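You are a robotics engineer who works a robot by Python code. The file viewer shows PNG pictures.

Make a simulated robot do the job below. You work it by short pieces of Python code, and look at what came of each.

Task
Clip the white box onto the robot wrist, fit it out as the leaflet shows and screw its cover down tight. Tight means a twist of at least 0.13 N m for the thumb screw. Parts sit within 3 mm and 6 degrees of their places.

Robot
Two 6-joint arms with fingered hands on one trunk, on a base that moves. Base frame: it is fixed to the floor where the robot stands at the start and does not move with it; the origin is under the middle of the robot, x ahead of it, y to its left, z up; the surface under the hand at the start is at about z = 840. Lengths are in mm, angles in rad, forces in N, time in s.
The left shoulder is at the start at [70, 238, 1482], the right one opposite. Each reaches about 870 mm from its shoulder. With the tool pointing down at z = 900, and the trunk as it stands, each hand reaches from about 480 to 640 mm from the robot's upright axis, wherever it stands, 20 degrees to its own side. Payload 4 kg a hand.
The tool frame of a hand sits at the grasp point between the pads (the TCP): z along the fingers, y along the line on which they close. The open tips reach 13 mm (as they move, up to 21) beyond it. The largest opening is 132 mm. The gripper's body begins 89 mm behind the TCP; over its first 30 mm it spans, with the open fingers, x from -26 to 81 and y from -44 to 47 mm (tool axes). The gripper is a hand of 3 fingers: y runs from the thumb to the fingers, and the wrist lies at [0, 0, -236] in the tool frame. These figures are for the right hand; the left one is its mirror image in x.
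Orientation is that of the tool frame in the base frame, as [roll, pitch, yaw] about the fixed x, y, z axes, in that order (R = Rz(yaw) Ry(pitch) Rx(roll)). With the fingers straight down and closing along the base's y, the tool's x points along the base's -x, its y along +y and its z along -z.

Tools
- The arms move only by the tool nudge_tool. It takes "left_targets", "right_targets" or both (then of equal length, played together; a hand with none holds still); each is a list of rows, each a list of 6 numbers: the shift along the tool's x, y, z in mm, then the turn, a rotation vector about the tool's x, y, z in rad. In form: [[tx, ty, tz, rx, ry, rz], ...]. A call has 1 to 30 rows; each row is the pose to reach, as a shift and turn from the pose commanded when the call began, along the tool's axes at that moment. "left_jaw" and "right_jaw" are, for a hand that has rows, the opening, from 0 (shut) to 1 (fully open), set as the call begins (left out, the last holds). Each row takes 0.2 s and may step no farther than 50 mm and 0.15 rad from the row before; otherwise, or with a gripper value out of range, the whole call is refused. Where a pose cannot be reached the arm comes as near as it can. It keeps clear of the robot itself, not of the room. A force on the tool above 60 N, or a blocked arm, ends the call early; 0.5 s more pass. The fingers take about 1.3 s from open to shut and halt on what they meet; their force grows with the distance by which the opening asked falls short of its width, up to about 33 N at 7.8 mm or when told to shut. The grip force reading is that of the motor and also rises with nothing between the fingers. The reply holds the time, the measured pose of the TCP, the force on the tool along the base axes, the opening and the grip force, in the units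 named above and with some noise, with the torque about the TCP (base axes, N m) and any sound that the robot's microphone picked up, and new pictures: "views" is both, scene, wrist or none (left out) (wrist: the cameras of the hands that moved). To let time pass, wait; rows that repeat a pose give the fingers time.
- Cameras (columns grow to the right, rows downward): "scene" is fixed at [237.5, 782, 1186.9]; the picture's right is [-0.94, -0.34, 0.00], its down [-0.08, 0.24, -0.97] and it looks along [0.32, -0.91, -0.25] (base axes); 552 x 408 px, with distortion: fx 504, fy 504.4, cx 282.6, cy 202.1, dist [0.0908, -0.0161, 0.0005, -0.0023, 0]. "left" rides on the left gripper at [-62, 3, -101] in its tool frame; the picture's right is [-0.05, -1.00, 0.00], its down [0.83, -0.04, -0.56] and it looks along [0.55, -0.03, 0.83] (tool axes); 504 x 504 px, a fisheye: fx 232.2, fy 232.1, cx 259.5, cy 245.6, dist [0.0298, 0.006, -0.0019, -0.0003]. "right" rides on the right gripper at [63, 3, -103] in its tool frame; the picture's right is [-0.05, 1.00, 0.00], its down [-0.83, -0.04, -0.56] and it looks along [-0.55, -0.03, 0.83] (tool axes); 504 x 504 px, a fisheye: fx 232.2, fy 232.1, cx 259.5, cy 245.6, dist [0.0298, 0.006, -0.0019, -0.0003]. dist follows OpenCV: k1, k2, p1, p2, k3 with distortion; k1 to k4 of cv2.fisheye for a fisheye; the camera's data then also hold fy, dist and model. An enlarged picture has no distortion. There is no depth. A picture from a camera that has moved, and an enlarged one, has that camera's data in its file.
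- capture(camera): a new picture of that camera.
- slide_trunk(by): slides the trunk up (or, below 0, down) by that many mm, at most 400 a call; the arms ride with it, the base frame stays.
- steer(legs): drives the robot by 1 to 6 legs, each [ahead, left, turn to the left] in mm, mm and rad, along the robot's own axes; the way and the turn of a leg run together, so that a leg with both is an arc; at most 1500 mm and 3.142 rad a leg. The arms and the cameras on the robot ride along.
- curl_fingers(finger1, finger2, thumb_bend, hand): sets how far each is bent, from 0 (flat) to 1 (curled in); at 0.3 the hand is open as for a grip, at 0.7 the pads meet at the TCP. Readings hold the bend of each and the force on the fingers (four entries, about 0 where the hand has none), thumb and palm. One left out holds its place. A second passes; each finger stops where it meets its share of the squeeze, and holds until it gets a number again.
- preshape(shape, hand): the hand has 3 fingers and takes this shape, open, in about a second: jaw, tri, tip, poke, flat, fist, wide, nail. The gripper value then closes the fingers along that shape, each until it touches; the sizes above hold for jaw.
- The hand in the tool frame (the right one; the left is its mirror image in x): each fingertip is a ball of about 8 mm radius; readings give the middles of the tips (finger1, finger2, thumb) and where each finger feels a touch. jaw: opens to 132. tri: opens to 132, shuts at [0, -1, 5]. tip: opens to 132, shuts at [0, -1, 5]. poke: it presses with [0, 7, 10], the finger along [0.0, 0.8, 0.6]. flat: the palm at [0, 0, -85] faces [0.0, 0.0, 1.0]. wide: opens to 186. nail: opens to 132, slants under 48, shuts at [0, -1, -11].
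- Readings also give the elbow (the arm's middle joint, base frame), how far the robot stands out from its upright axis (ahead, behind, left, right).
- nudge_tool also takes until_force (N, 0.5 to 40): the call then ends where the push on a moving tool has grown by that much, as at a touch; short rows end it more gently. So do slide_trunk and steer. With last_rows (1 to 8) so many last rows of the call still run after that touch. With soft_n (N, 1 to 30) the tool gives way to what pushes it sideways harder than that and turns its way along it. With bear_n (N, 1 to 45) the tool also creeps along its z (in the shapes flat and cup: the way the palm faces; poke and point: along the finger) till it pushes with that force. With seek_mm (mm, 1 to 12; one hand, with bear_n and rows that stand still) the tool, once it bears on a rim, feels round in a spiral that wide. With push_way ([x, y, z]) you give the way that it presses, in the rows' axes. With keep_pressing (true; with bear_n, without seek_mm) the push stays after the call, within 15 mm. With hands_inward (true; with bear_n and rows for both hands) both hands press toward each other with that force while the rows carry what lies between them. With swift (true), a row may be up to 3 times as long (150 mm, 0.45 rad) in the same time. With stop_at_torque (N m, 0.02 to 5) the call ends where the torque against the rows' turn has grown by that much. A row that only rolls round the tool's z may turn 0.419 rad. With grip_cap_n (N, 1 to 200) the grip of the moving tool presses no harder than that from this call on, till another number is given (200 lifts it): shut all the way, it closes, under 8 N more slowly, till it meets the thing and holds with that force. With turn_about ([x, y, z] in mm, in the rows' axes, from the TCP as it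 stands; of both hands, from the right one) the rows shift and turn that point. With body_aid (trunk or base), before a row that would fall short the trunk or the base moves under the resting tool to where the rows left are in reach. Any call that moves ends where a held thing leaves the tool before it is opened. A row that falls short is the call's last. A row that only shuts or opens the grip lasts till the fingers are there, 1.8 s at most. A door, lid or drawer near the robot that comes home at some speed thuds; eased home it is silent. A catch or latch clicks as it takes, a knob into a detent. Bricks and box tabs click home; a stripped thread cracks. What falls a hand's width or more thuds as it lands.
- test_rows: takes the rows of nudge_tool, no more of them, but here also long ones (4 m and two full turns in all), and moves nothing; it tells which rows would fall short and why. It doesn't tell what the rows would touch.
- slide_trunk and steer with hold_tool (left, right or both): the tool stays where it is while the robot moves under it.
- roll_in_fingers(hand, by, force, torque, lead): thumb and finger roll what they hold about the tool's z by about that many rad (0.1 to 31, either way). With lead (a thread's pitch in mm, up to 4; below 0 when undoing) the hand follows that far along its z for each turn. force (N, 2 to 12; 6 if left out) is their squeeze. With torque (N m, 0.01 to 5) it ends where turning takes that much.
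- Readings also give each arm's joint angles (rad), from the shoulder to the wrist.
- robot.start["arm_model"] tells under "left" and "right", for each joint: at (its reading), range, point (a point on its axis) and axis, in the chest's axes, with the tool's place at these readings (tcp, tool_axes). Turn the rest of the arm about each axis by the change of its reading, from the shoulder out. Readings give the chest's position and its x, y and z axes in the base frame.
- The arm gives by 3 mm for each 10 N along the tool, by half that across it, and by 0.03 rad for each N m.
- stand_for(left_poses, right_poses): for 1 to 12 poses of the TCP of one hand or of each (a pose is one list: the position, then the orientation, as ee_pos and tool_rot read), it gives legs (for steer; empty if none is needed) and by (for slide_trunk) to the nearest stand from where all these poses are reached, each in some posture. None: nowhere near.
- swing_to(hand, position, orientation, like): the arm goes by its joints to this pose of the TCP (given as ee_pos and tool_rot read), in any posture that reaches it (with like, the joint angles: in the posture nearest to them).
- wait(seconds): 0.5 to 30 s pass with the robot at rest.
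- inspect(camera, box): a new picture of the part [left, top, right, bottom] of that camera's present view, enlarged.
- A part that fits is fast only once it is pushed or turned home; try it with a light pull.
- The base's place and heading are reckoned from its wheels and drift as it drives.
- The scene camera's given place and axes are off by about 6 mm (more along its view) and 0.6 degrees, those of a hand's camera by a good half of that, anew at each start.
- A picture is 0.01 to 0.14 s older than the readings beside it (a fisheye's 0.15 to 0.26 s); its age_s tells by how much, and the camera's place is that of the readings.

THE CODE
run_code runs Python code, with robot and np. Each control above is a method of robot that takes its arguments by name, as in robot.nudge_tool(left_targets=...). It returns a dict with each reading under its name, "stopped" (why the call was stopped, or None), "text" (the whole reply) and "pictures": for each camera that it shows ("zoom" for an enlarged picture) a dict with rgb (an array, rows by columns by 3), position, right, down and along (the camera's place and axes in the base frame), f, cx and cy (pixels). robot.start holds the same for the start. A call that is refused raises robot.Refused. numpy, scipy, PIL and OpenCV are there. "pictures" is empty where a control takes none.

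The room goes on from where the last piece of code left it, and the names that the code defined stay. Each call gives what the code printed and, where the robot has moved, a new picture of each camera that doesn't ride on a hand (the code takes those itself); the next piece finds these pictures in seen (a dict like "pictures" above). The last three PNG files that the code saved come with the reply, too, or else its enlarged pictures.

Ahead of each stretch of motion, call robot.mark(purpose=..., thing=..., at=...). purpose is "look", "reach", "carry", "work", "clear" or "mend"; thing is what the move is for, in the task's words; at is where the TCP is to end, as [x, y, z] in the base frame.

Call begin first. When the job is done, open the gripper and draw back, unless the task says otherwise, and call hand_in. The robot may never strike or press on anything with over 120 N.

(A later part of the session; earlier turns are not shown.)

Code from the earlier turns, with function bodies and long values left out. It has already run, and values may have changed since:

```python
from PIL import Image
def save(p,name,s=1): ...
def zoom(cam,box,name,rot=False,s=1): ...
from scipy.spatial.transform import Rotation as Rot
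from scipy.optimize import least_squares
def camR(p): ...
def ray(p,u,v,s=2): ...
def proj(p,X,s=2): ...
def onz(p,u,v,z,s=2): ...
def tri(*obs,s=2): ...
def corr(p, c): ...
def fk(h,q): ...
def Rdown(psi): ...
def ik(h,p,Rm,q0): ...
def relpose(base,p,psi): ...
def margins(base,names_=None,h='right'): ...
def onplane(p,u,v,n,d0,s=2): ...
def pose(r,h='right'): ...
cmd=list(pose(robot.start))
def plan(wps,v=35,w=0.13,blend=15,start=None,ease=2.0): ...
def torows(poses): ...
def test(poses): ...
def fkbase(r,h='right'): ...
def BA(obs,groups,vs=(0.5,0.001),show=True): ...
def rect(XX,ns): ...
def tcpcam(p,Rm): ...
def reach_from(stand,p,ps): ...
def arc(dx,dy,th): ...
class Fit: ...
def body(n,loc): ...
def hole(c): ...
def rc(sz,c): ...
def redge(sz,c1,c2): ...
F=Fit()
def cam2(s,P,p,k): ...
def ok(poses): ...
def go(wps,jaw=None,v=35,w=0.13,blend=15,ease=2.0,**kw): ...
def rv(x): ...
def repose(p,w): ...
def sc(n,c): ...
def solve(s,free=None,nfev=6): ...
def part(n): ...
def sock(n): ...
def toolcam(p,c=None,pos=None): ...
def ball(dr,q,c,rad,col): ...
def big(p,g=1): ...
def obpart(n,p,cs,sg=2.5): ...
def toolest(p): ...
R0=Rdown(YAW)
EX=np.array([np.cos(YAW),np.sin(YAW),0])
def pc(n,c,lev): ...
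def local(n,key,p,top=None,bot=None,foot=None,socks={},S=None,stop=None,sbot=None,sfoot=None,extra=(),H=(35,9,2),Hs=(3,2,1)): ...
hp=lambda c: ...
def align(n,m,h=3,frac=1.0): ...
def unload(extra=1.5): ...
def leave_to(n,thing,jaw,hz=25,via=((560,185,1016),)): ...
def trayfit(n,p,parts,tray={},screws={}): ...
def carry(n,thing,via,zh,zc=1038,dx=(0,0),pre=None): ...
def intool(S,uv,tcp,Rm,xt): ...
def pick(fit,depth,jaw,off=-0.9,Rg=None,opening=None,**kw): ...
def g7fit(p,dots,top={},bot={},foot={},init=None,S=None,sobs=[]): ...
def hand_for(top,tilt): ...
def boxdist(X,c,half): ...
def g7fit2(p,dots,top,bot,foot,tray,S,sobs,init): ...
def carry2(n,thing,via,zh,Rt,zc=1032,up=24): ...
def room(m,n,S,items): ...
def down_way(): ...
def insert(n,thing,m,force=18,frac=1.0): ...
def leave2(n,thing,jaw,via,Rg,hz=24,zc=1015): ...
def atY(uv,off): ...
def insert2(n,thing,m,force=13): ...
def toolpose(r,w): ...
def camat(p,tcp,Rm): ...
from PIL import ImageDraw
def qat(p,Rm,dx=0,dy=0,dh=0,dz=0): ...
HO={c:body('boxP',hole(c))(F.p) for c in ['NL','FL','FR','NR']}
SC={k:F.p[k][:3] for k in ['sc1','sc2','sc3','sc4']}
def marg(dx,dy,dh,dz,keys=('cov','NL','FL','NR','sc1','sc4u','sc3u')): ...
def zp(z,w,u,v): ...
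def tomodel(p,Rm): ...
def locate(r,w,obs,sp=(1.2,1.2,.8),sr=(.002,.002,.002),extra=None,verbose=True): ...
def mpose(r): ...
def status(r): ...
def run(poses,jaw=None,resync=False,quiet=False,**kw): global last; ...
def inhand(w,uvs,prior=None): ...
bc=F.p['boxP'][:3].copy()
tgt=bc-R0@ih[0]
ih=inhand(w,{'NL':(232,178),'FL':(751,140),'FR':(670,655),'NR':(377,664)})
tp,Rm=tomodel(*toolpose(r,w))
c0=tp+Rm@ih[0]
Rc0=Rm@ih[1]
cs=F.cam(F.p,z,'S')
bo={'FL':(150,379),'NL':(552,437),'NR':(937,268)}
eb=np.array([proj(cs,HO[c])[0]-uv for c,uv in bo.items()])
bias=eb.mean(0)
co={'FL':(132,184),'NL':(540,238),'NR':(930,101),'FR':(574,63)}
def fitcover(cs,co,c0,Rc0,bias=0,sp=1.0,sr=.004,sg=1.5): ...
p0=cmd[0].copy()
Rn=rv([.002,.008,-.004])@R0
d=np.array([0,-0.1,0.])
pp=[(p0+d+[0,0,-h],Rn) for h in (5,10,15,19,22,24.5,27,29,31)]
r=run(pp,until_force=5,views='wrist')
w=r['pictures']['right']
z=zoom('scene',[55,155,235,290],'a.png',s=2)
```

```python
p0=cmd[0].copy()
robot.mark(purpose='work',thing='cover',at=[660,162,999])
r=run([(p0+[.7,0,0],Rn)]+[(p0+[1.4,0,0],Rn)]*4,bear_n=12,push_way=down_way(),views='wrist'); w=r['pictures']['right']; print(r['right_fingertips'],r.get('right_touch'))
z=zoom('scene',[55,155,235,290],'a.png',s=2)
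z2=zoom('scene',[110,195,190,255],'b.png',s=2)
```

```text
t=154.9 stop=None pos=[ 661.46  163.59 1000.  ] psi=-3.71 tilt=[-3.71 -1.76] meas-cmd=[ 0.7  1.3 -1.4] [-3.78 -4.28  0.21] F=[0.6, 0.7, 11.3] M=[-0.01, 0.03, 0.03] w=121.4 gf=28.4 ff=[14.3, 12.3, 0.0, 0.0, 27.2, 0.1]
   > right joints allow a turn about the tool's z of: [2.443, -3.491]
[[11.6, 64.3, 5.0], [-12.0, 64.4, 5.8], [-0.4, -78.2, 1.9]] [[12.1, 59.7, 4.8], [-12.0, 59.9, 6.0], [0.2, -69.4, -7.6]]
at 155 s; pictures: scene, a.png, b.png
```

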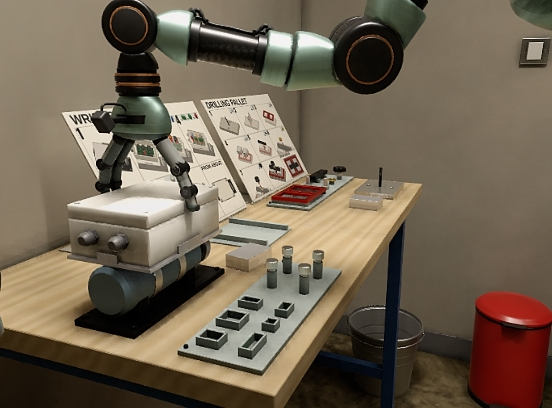

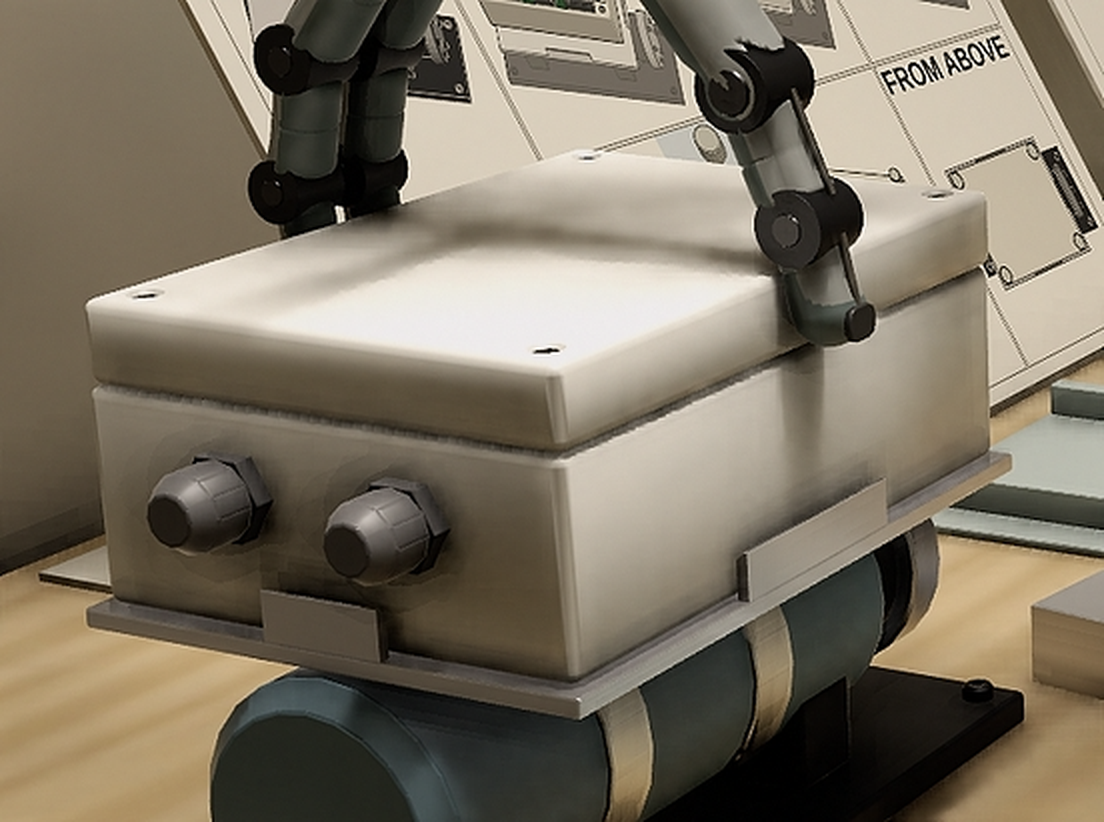

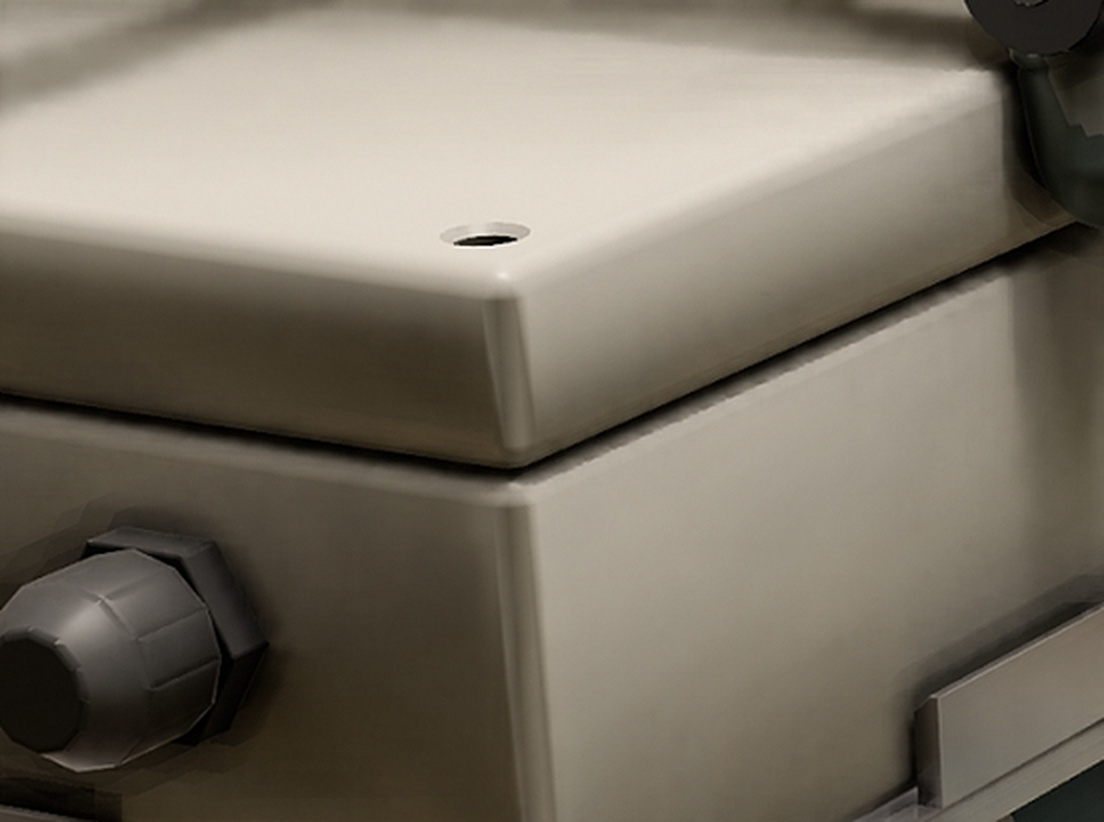

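```python
cs=F.cam(F.p,z,'S')
co={'FL':(147,295),'NL':(548,349),'NR':(936,194),'FR':(586,155)}
ih=inhand(w,{'NL':(226,180),'FL':(747,139),'FR':(667,655),'NR':(373,664)})
tp,Rm=tomodel(*toolpose(r,w)); c0=tp+Rm@ih[0]; Rc0=Rm@ih[1]; print(c0-bc)
c1,R1=fitcover(cs,co,c0,Rc0,bias); _=fitcover(cs,co,c0,Rc0,bias,sp=10,sr=.02)
z2=zoom('scene',[58,195,108,232],'a.png',s=2)
z3=zoom('scene',[185,180,235,217],'b.png',s=2)
z4=zoom('scene',[205,215,305,290],'c.png',s=2)
```

```text
in hand [ 0.22 -5.05 -4.02] [0.17 0.73 0.37] res [-0.1 -0.1 -0.1  0.1 -0.1  0.1  0.2 -0. ]
[-0.38  1.51 18.47]
cover-box [-0.74 -0.14 19.66] [-1.12  1.61 -2.13] res [-1.7  0.2 -0.3  0.2  2.2 -0.7 -0.5  1.2]
cover-box [ 1.18 -2.94 18.9 ] [-2.45 -0.59 -2.43] res [ 0.3 -0.5 -0.3  0.4  0.6 -0.5 -0.6  0.6]
at 155 s; pictures: a.png, b.png, c.png
```

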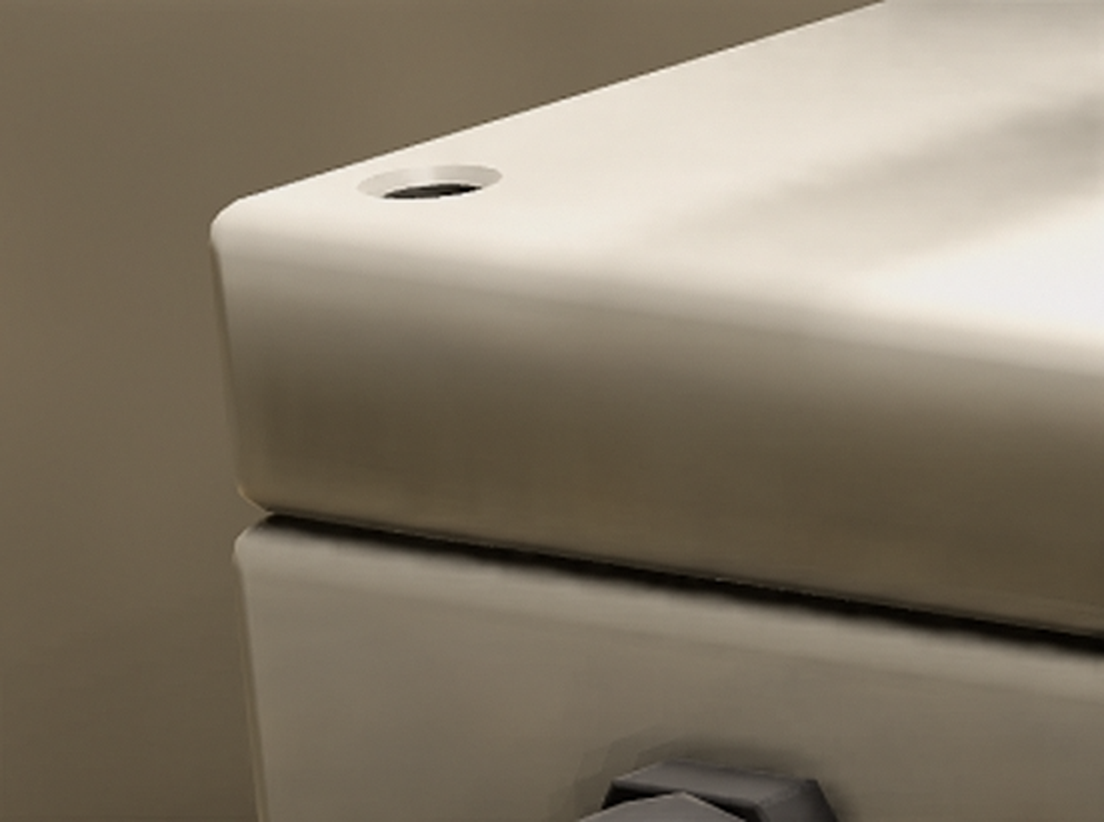

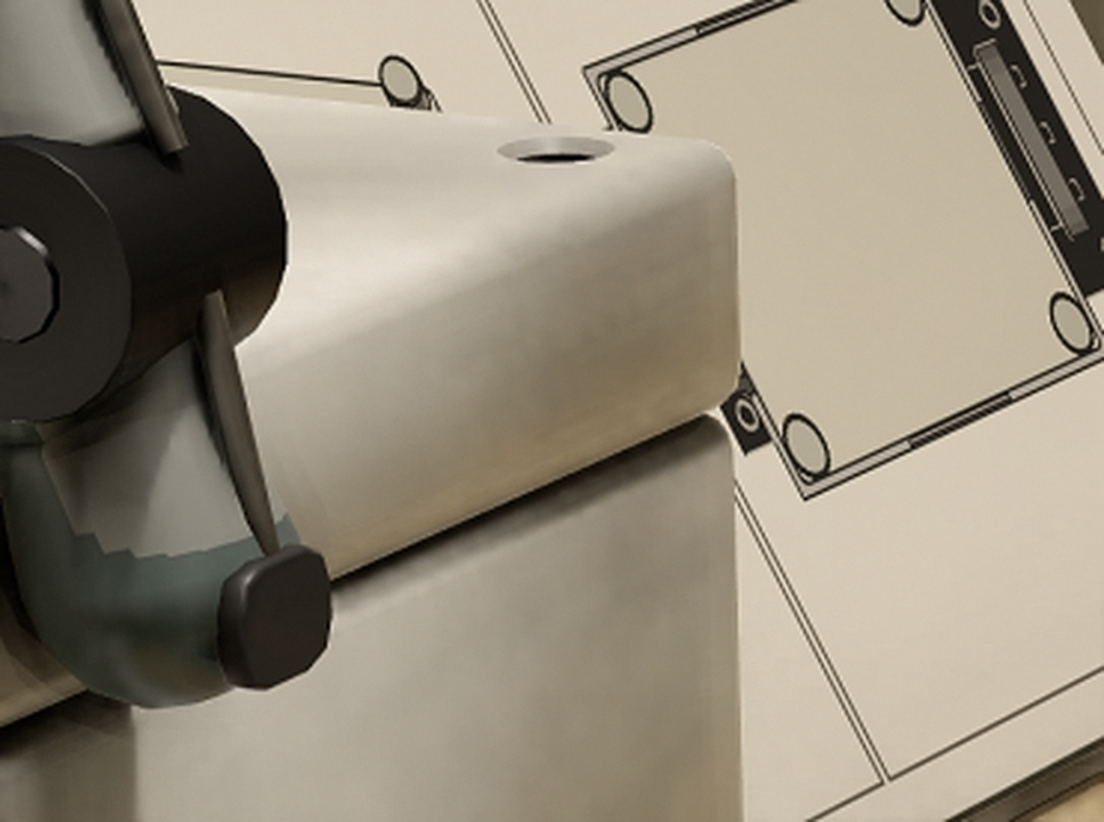

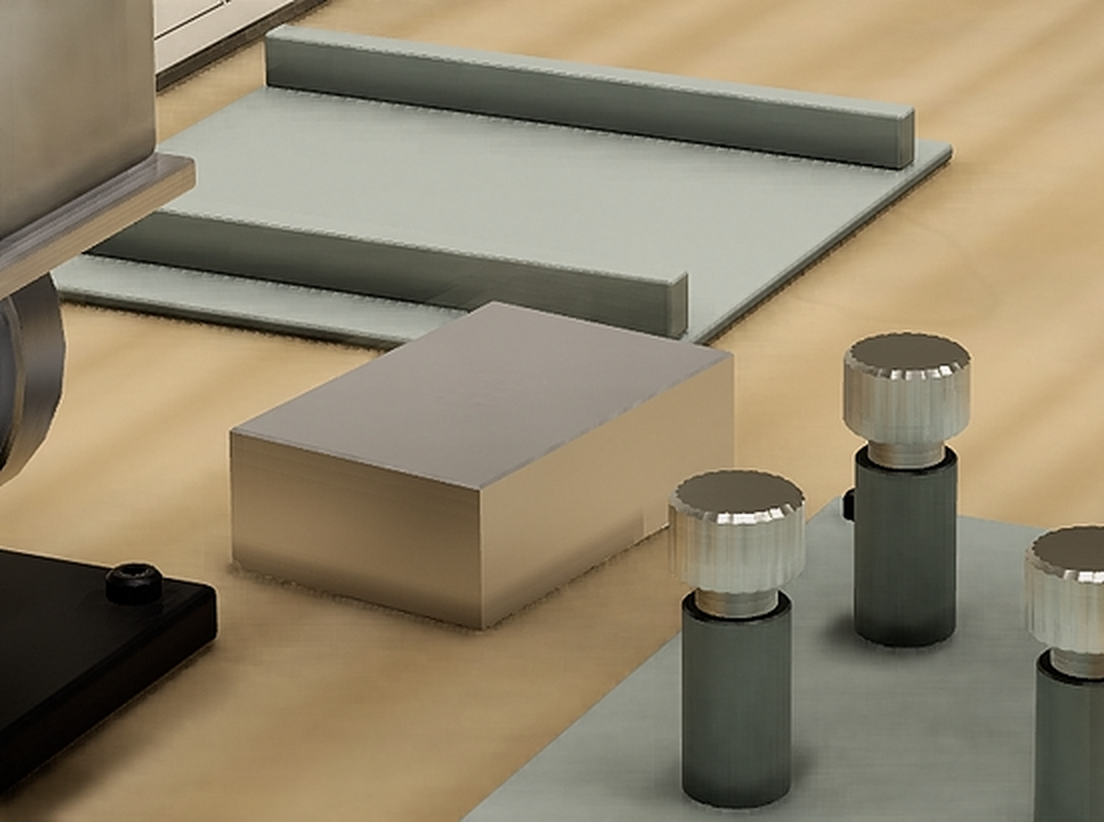

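```python
cs4=F.cam(F.p,z4,'S'); c=SC['sc1']; v=c-np.array(cs4['position']); n=np.r_[v[:2],0]; n/=np.linalg.norm(n)
P=lambda u,v,d=0: onplane(cs4,u,v,n,n@c-d)
print('top',P(737,495),c)
print('head d',np.linalg.norm(P(668,545)-P(806,545)),'collar d',np.linalg.norm(P(696,598)-P(778,598)),'tube d',np.linalg.norm(P(682,700)-P(792,700)))
print('head top edge front',P(737,523,10),'head bottom',P(737,591,10),'collar bottom',P(737,617,6),'tube top',P(737,624,8),'tube foot',P(737,807,8))
z5=zoom('scene',[258,240,332,296],'a.png',s=2)
```

```text
top [496.31  77.15 892.63] [496.43  77.19 892.66]
head d 19.92808680086034 collar d 11.872213775913659 tube d 16.006495910333943
head top edge front [492.83  86.52 892.27] head bottom [492.82  86.52 881.9 ] collar bottom [494.21  82.77 876.26] tube top [493.51  84.64 876.02] tube foot [493.48  84.63 847.6 ]
at 155 s; pictures: a.png
```

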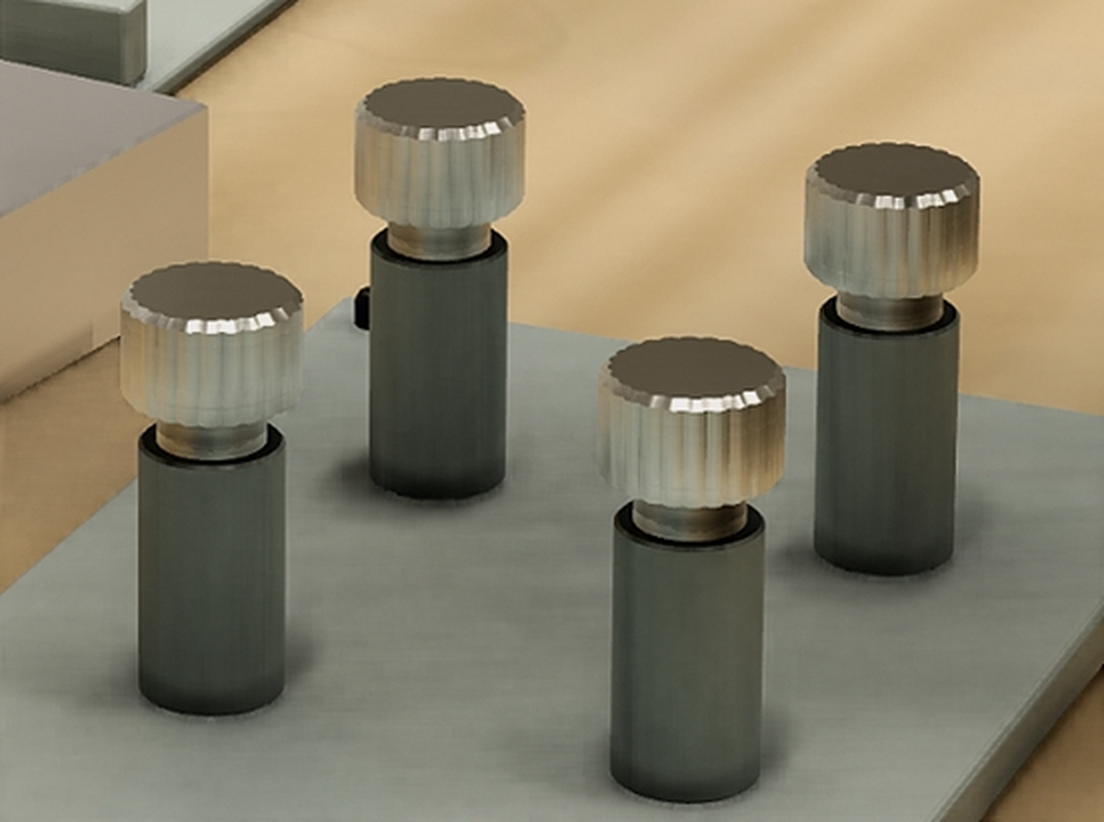

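```python
p0=cmd[0].copy(); R_=cmd[1]
robot.mark(purpose='clear',thing='cover',at=[600,115,1050])
r=run([(p0+[0,0,3],R_),(p0+[0,0,5],R_)],quiet=True); print(r['right_wrist_force'])
cmd[0]=p0+[0,0,-0.3]; p0=cmd[0].copy()
pp=[(p0+[-.5,0,.2],R_),(p0+[-1.5,0,.5],R_),(p0+[-2.5,0,4],R_)]
pp+=plan([(p0+[-3,0,38],R0),(np.array([600,115,1052.]),R0)],v=30,blend=10,start=pp[-1],ease=1.5)
ok(pp); r=run(pp,jaw=0.82)
robot.mark(purpose='reach',thing='thumb screw',at=[496,77,892])
r=robot.preshape(shape='tip',hand='right'); last=r; status(r)
w=robot.capture(camera='right')['pictures']['right']; save(w,'b.png',2); rC,wC=r,w
z=zoom('scene',[55,155,235,290],'a.png',s=2)
```

```text
[1.4, 0.8, 2.6]
t=159.6 stop=None pos=[ 599.81  113.95 1051.5 ] psi=-3.31 tilt=[ 0.53 -1.03] meas-cmd=[-0.19 -1.05 -0.5 ] [-1.03 -0.53  3.2 ] F=[-0.3, -0.5, 0.4] M=[-0.01, -0.02, -0.03] w=152.9 gf=0.0 ff=[0.0, 0.0, 0.0, 0.0, 0.0, 0.1]
   > right joints allow a turn about the tool's z of: [2.269, -3.491]
t=160.5 stop=None pos=[ 599.61  113.85 1051.7 ] psi=-3.31 tilt=[ 0.53 -1.03] meas-cmd=[-0.39 -1.15 -0.3 ] [-1.03 -0.53  3.2 ] F=[0.6, -0.3, 0.0] M=[0.0, 0.0, -0.03] w=131.7 gf=0.0 ff=[0.0, 0.0, 0.0, 0.1, 0.1, 0.1]
at 160 s; pictures: scene, b.png, a.png
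```

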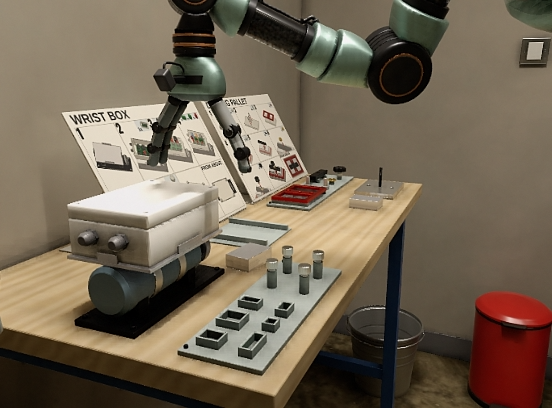

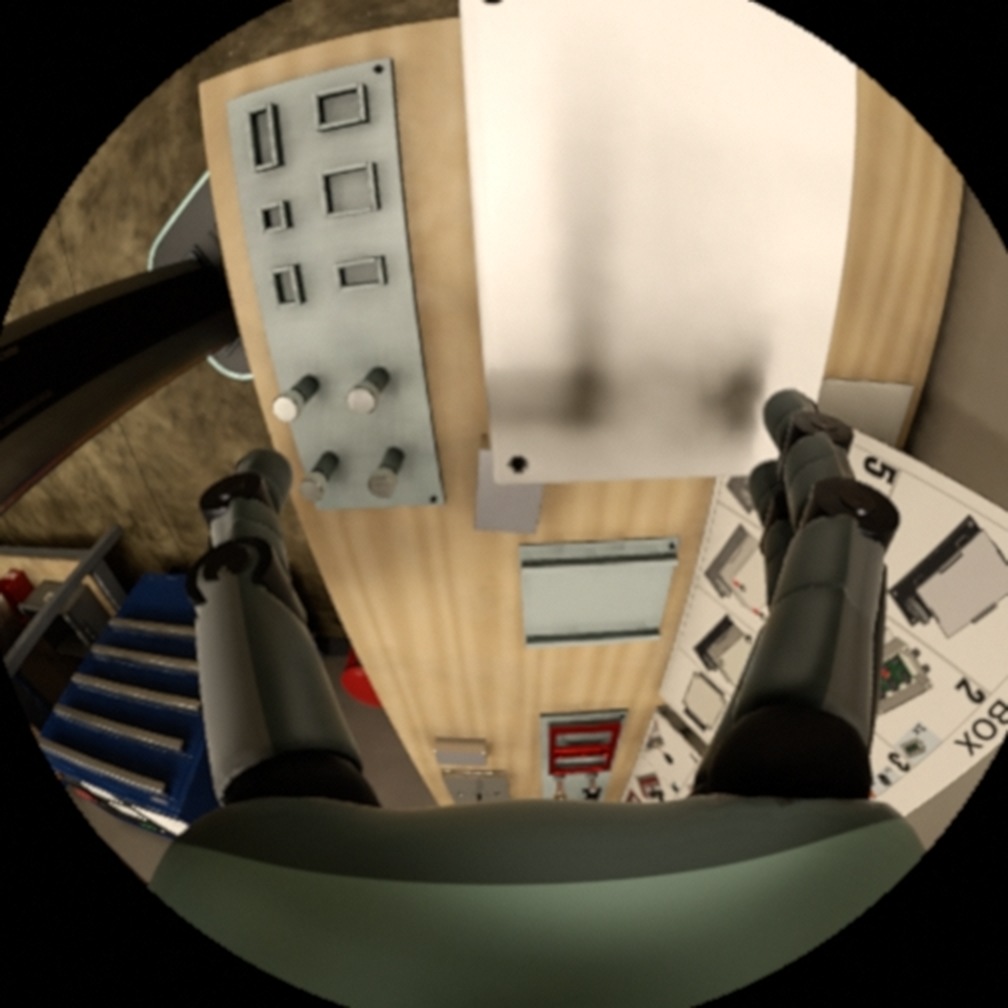

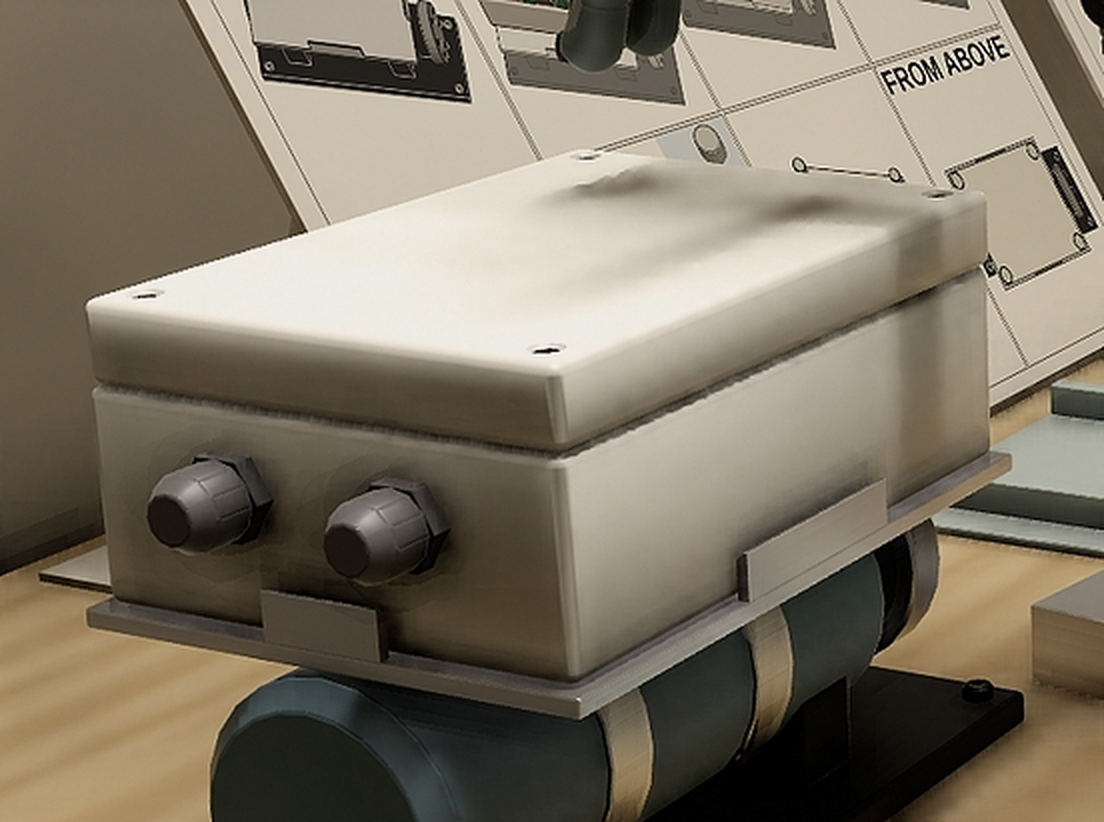

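```python
SC={'sc1':np.array([496.2,77.4,892.7]),'sc2':np.array([492.1,12.3,892.7]),'sc3':np.array([441.3,80.6,892.7]),'sc4':np.array([437.4,15.7,892.7])}
tp,Rm=tomodel(*toolpose(rC,wC)); cmd[0]=(cmd[0]+tp)/2
g=SC['sc1']-1.8*EX
r=go([(np.array([515,85,1035.]),R0),(g+[0,0,85],R0),(g+[0,0,22],R0)],jaw=33/132,v=34,blend=14,ease=2.2,views='wrist')
w=r['pictures']['right']; save(w,'b.png',2); print(r['right_fingertips'])
zh=zoom('right',[200,180,320,300],'c.png',s=2)
z=zoom('scene',[235,205,335,280],'a.png',s=2)
```

```text
t=163.4 stop=None pos=[493.67  77.06 914.8 ] psi=-3.31 tilt=[ 0.53 -1.03] meas-cmd=[-0.73 -0.45  0.1 ] [-1.03 -0.53  3.2 ] F=[0.0, 0.2, -0.1] M=[0.0, 0.0, 0.03] w=32.2 gf=0.0 ff=[0.0, 0.0, 0.0, 0.1, 0.0, 0.1]
   > right joints allow a turn about the tool's z of: [2.269, -3.491]
[[12.2, 24.8, 5.2], [-11.7, 24.3, 5.1], [-0.1, -26.3, 3.8]]
at 163 s; pictures: scene, b.png, c.png, a.png
```

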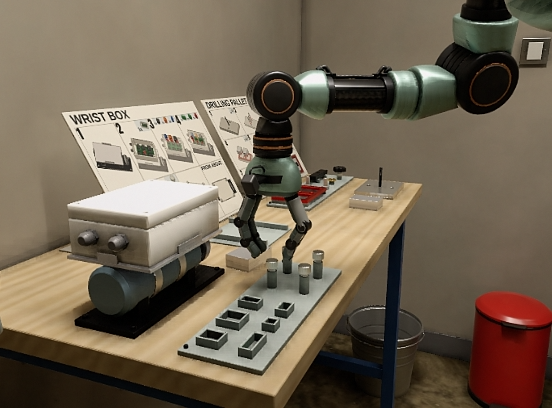

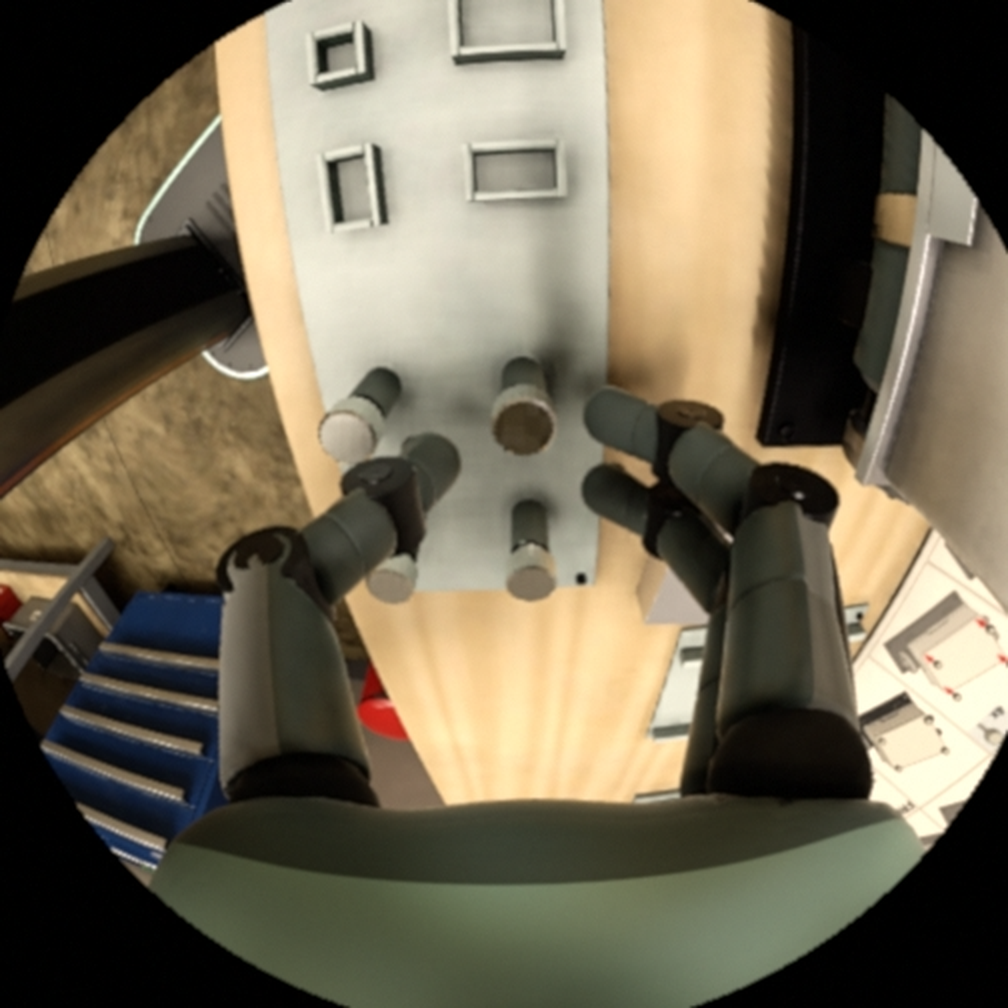

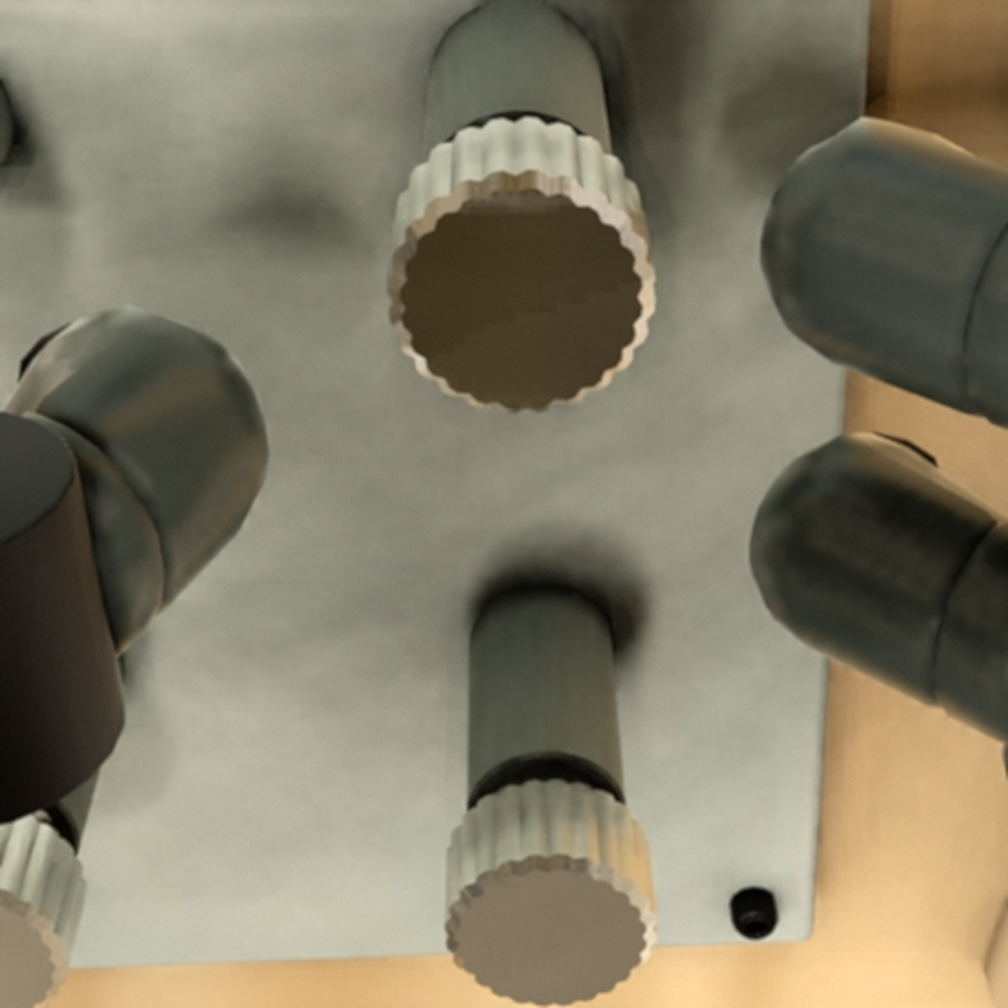

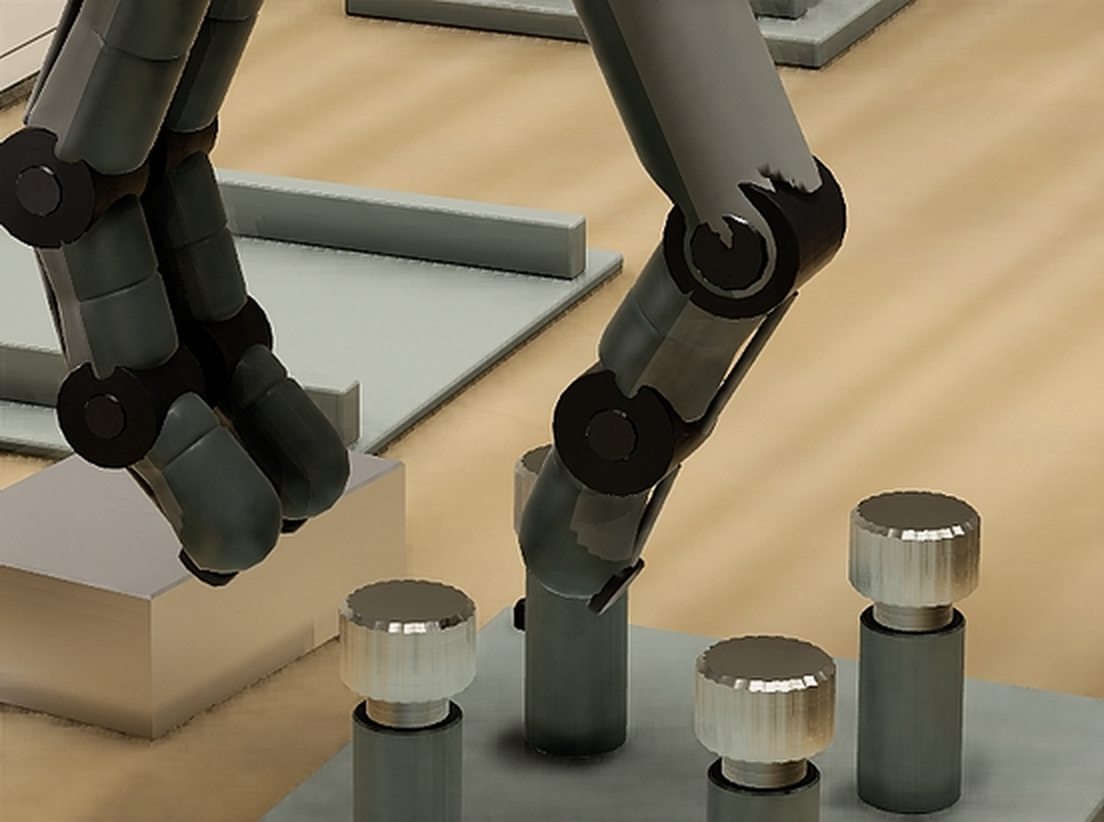

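```python
tp,Rm,cq=locate(r,w,[(SC['sc1'],zp(zh,w,521,302),.5),(SC['sc2'],zp(zh,w,548,936),1),(SC['sc3'],np.array([346,436.]),2)],sp=(2,2,.7))
print(tp,Rm.T@(SC['sc1']-tp))
cmd[0]=tp.copy(); g=SC['sc1']-1.8*EX+[0,0,-0.8]
r=run([(tp+(g-tp)*f,R0) for f in (.35,.75,1)],views='wrist'); w=r['pictures']['right']
zh=zoom('right',[200,180,320,300],'c.png',s=2)
z=zoom('scene',[235,225,315,285],'a.png',s=2)
```

```text
res [-0.2 -0.4  0.  -0.2  1.1  2. ] dx [ 0.49 -1.11 -0.32] [0.06 0.19 0.7 ]
[495.1   76.21 913.62] [ 1.27  1.02 20.92]
t=164.4 stop=None pos=[493.18  79.96 892.4 ] psi=-3.31 tilt=[ 0.53 -1.03] meas-cmd=[-1.23  2.45  0.5 ] [-1.03 -0.53  3.2 ] F=[0.1, 0.1, 0.2] M=[-0.03, 0.01, -0.01] w=32.2 gf=0.0 ff=[0.0, 0.0, 0.0, 0.0, 0.0, 0.0]
   > right joints allow a turn about the tool's z of: [2.269, -3.491]
at 164 s; pictures: scene, c.png, a.png
```

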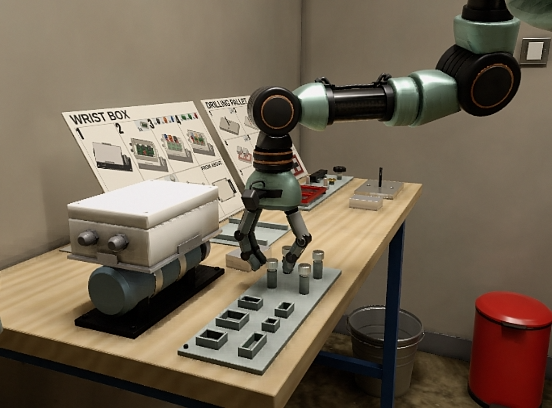

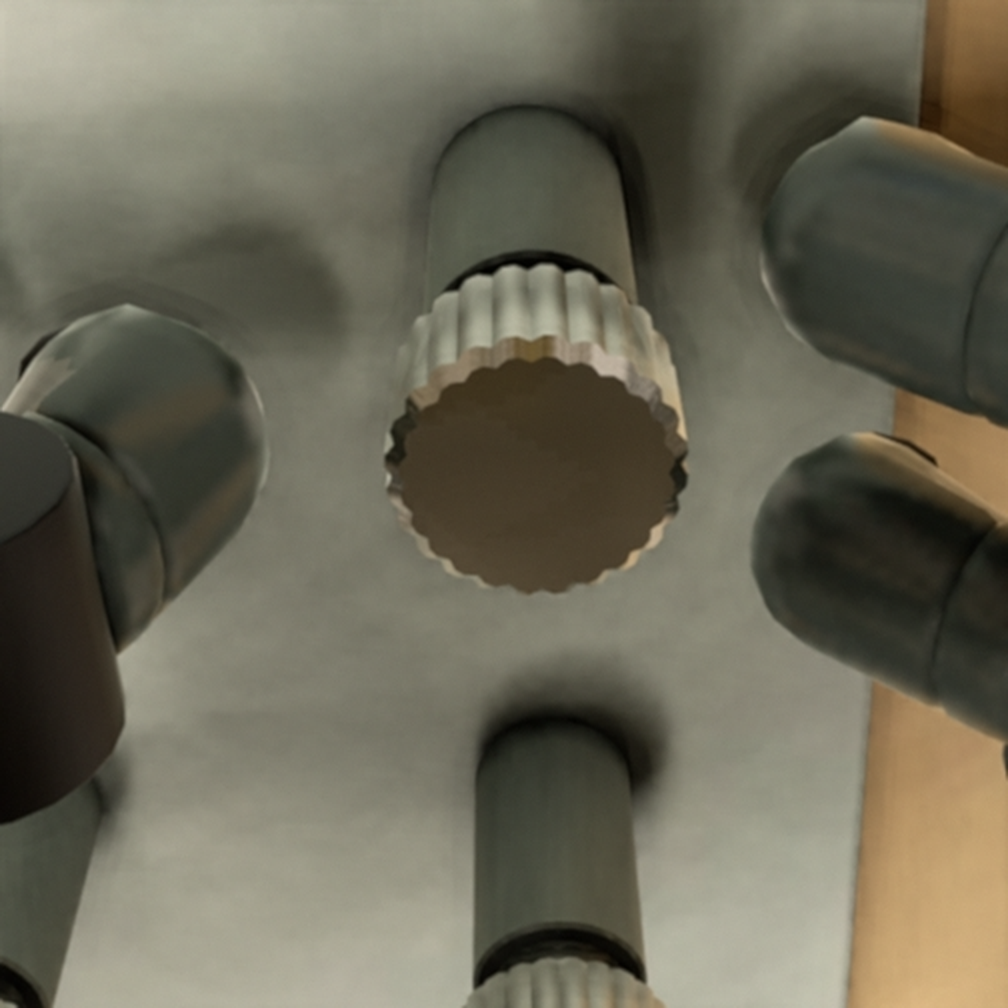

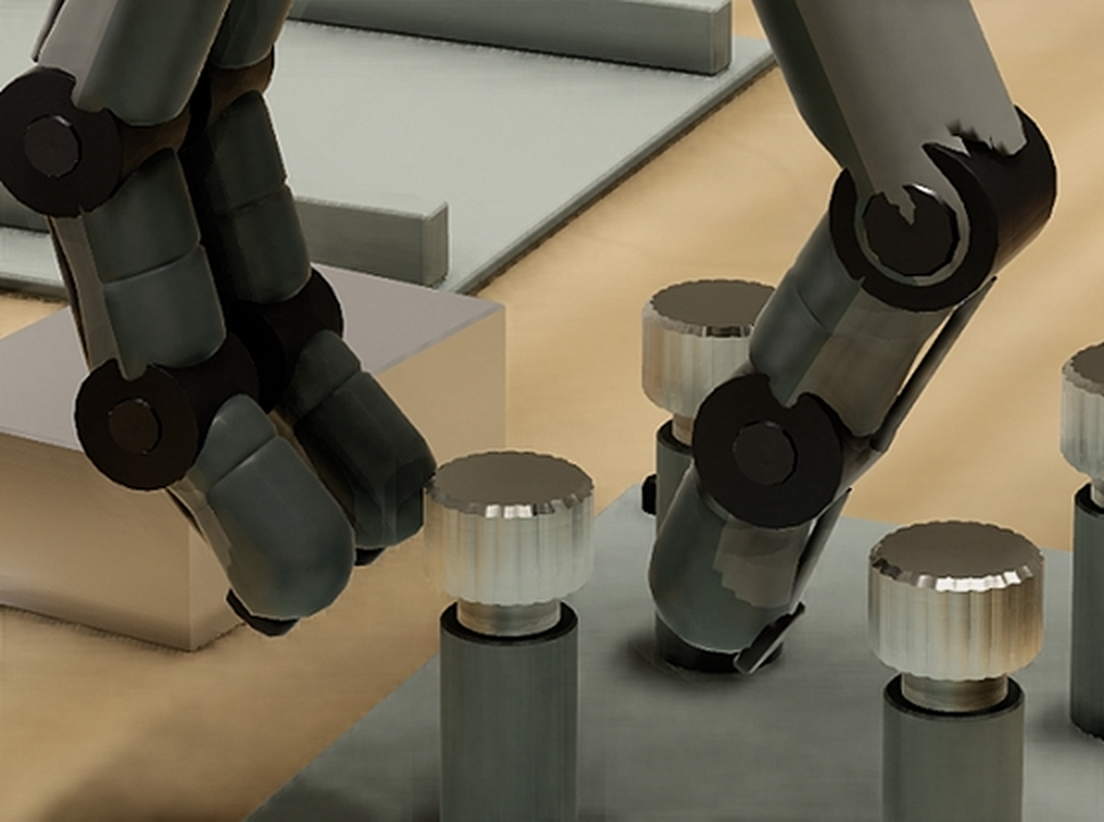

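```python
q=camat(w,np.zeros(3),np.eye(3))
def toz(z,w,uv):
    o,d=ray(w,*uv); return proj(z,o+100*d)[0]
for t in [(12,24.5,5.1),(-12,24.5,5.1),(0,-26.3,3.8),(0,1.8,-0.8)]: print(t,toz(zh,w,proj(q,np.array(t,float))[0]))
tp,Rm,cq=locate(r,w,[(SC['sc1'],zp(zh,w,536,476),.5)],sp=(2,2,.7))
print(tp,Rm.T@(SC['sc1']-tp))
```

```text
(12, 24.5, 5.1) [889.11 241.52]
(-12, 24.5, 5.1) [866.57 557.66]
(0, -26.3, 3.8) [114.14 452.24]
(0, 1.8, -0.8) [537.28 469.53]
res [0. 0.] dx [ 0.9  -0.58  0.04] [-0. -0. -0.]
[494.55  78.26 892.35] [-0.76  1.7  -0.35]
at 164 s; pictures: none, as the robot has not moved
```

```python
cmd[0]=tp.copy(); g=SC['sc1']-1.8*EX+[0,0,-0.8]
r=run([(g,R0)]*2,jaw=0,grip_cap_n=15,views='wrist'); w=r['pictures']['right']; print(r['right_fingertips'],r.get('right_touch'))
zh=zoom('right',[200,180,320,300],'c.png',s=2)
z=zoom('scene',[235,225,315,285],'a.png',s=2)
```

```text
t=165.9 stop=None pos=[492.68  79.26 891.2 ] psi=-3.31 tilt=[ 0.53 -1.03] meas-cmd=[-1.73  1.75 -0.7 ] [-1.03 -0.53  3.2 ] F=[0.2, 0.1, -0.8] M=[-0.02, -0.03, -0.03] w=10.0 gf=10.5 ff=[5.4, 4.4, 0.1, 0.1, 9.9, 0.0]
   > right joints allow a turn about the tool's z of: [2.269, -3.491]
[[12.1, 15.2, 5.4], [-11.3, 14.3, 5.3], [-0.2, -12.0, 4.3]] [[7.9, 11.2, 4.8], [-6.8, 10.7, 5.3], [1.3, -5.7, 4.2]]
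at 166 s; pictures: scene, c.png, a.png
```

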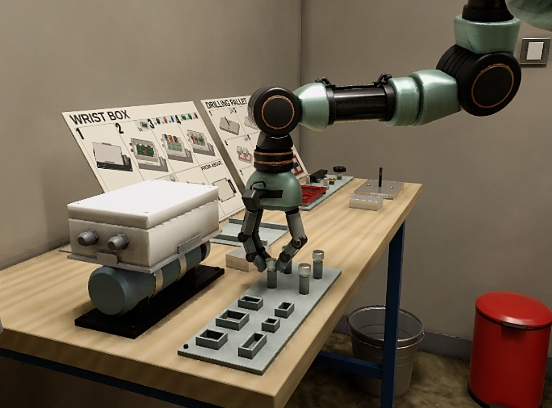

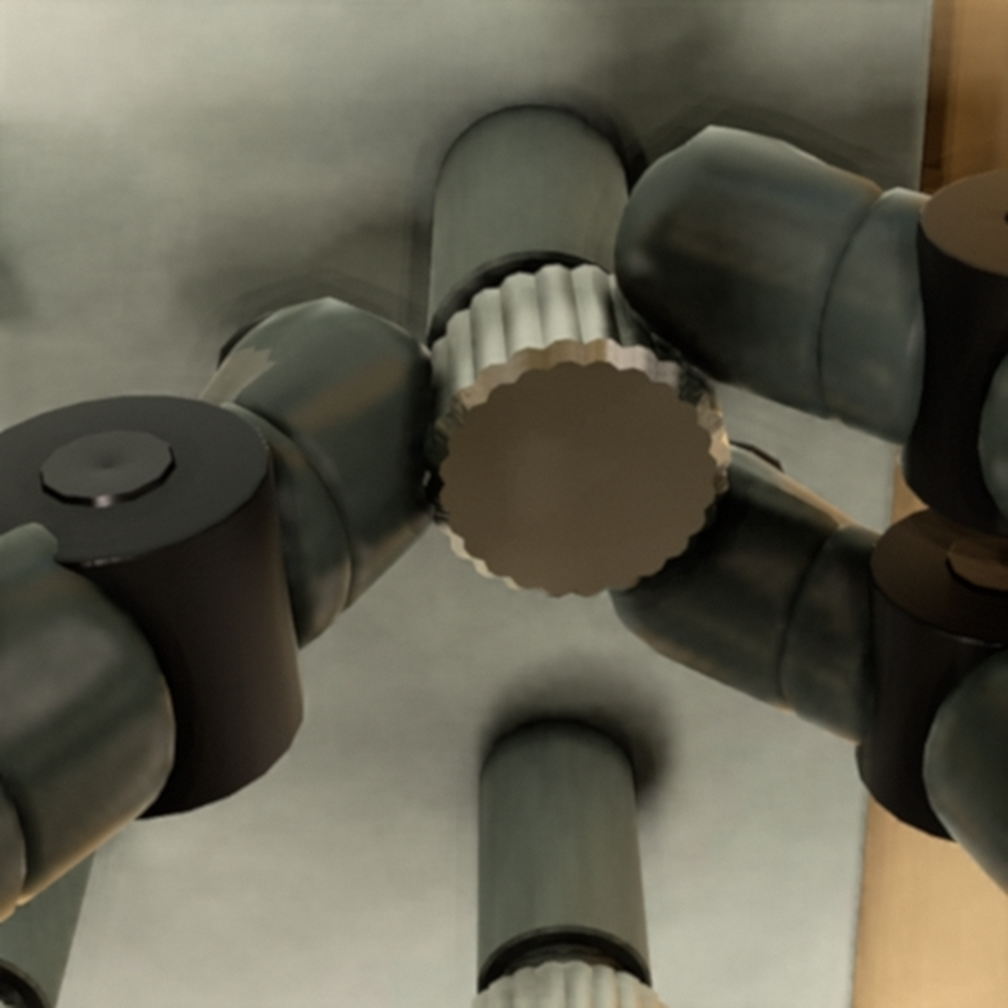

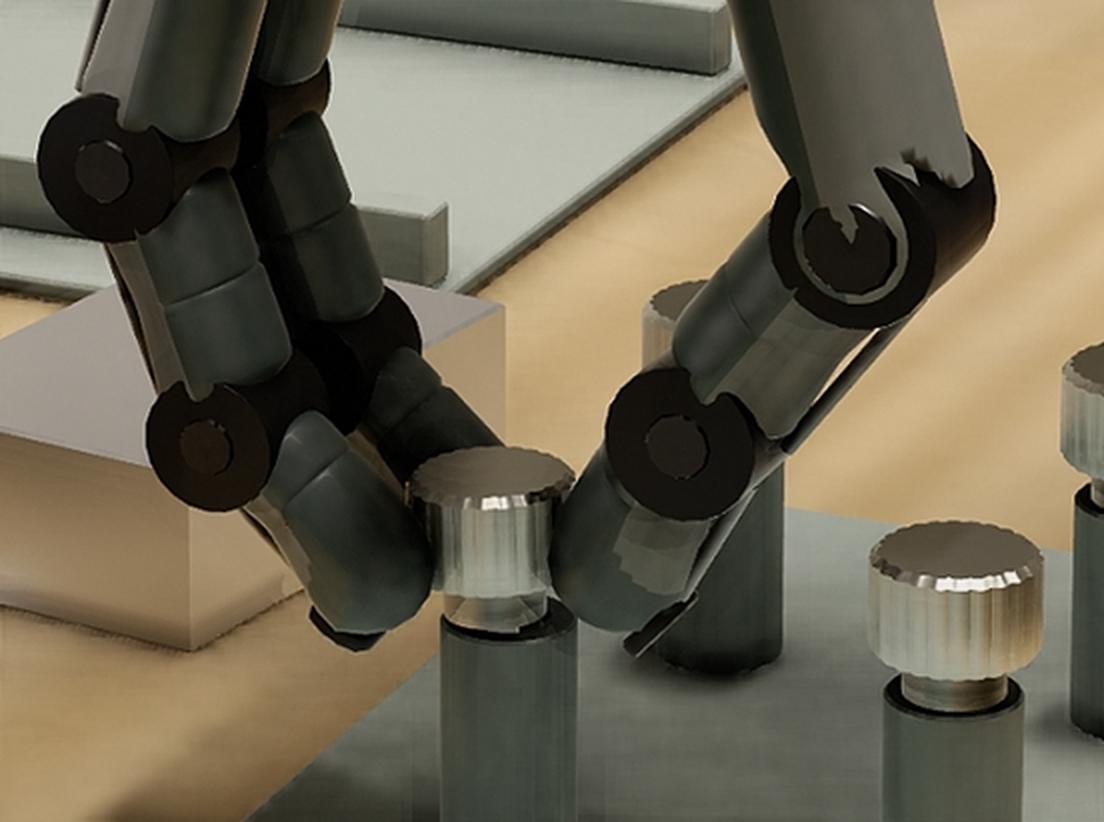

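```python
cs=F.cam(F.p,z,'S'); tp2,Rm2=tomodel(*toolpose(r,w)); print(tp2)
im=Image.open('a.png').convert('RGB'); d=ImageDraw.Draw(im)
for t,col in [(r['right_fingertips'],(255,0,255)),(r['right_touch'],(0,255,255)),([[0,0,0]],(255,255,0))]:
    for x in t:
        u=proj(cs,g+R0@np.array(x))[0]; print(x,u); d.ellipse([u[0]-3,u[1]-3,u[0]+3,u[1]+3],fill=col)
print(proj(cs,SC['sc1']),proj(cs,SC['sc1']-[0,0,12]))
im.save('a.png')
z2=zoom('scene',[252,252,296,285],'b.png',s=2)
```

```text
[493.16  79.16 891.42]
[12.1, 15.2, 5.4] [359.66 551.07]
[-11.3, 14.3, 5.3] [450.91 483.06]
[-0.2, -12.0, 4.3] [620.1  540.85]
[7.9, 11.2, 4.8] [406.68 538.86]
[-6.8, 10.7, 5.3] [463.14 500.47]
[1.3, -5.7, 4.2] [564.49 536.31]
[0, 0, 0] [523.66 490.92]
[[509.37 482.12]] [[509.25 579.43]]
at 166 s; pictures: a.png, b.png
```

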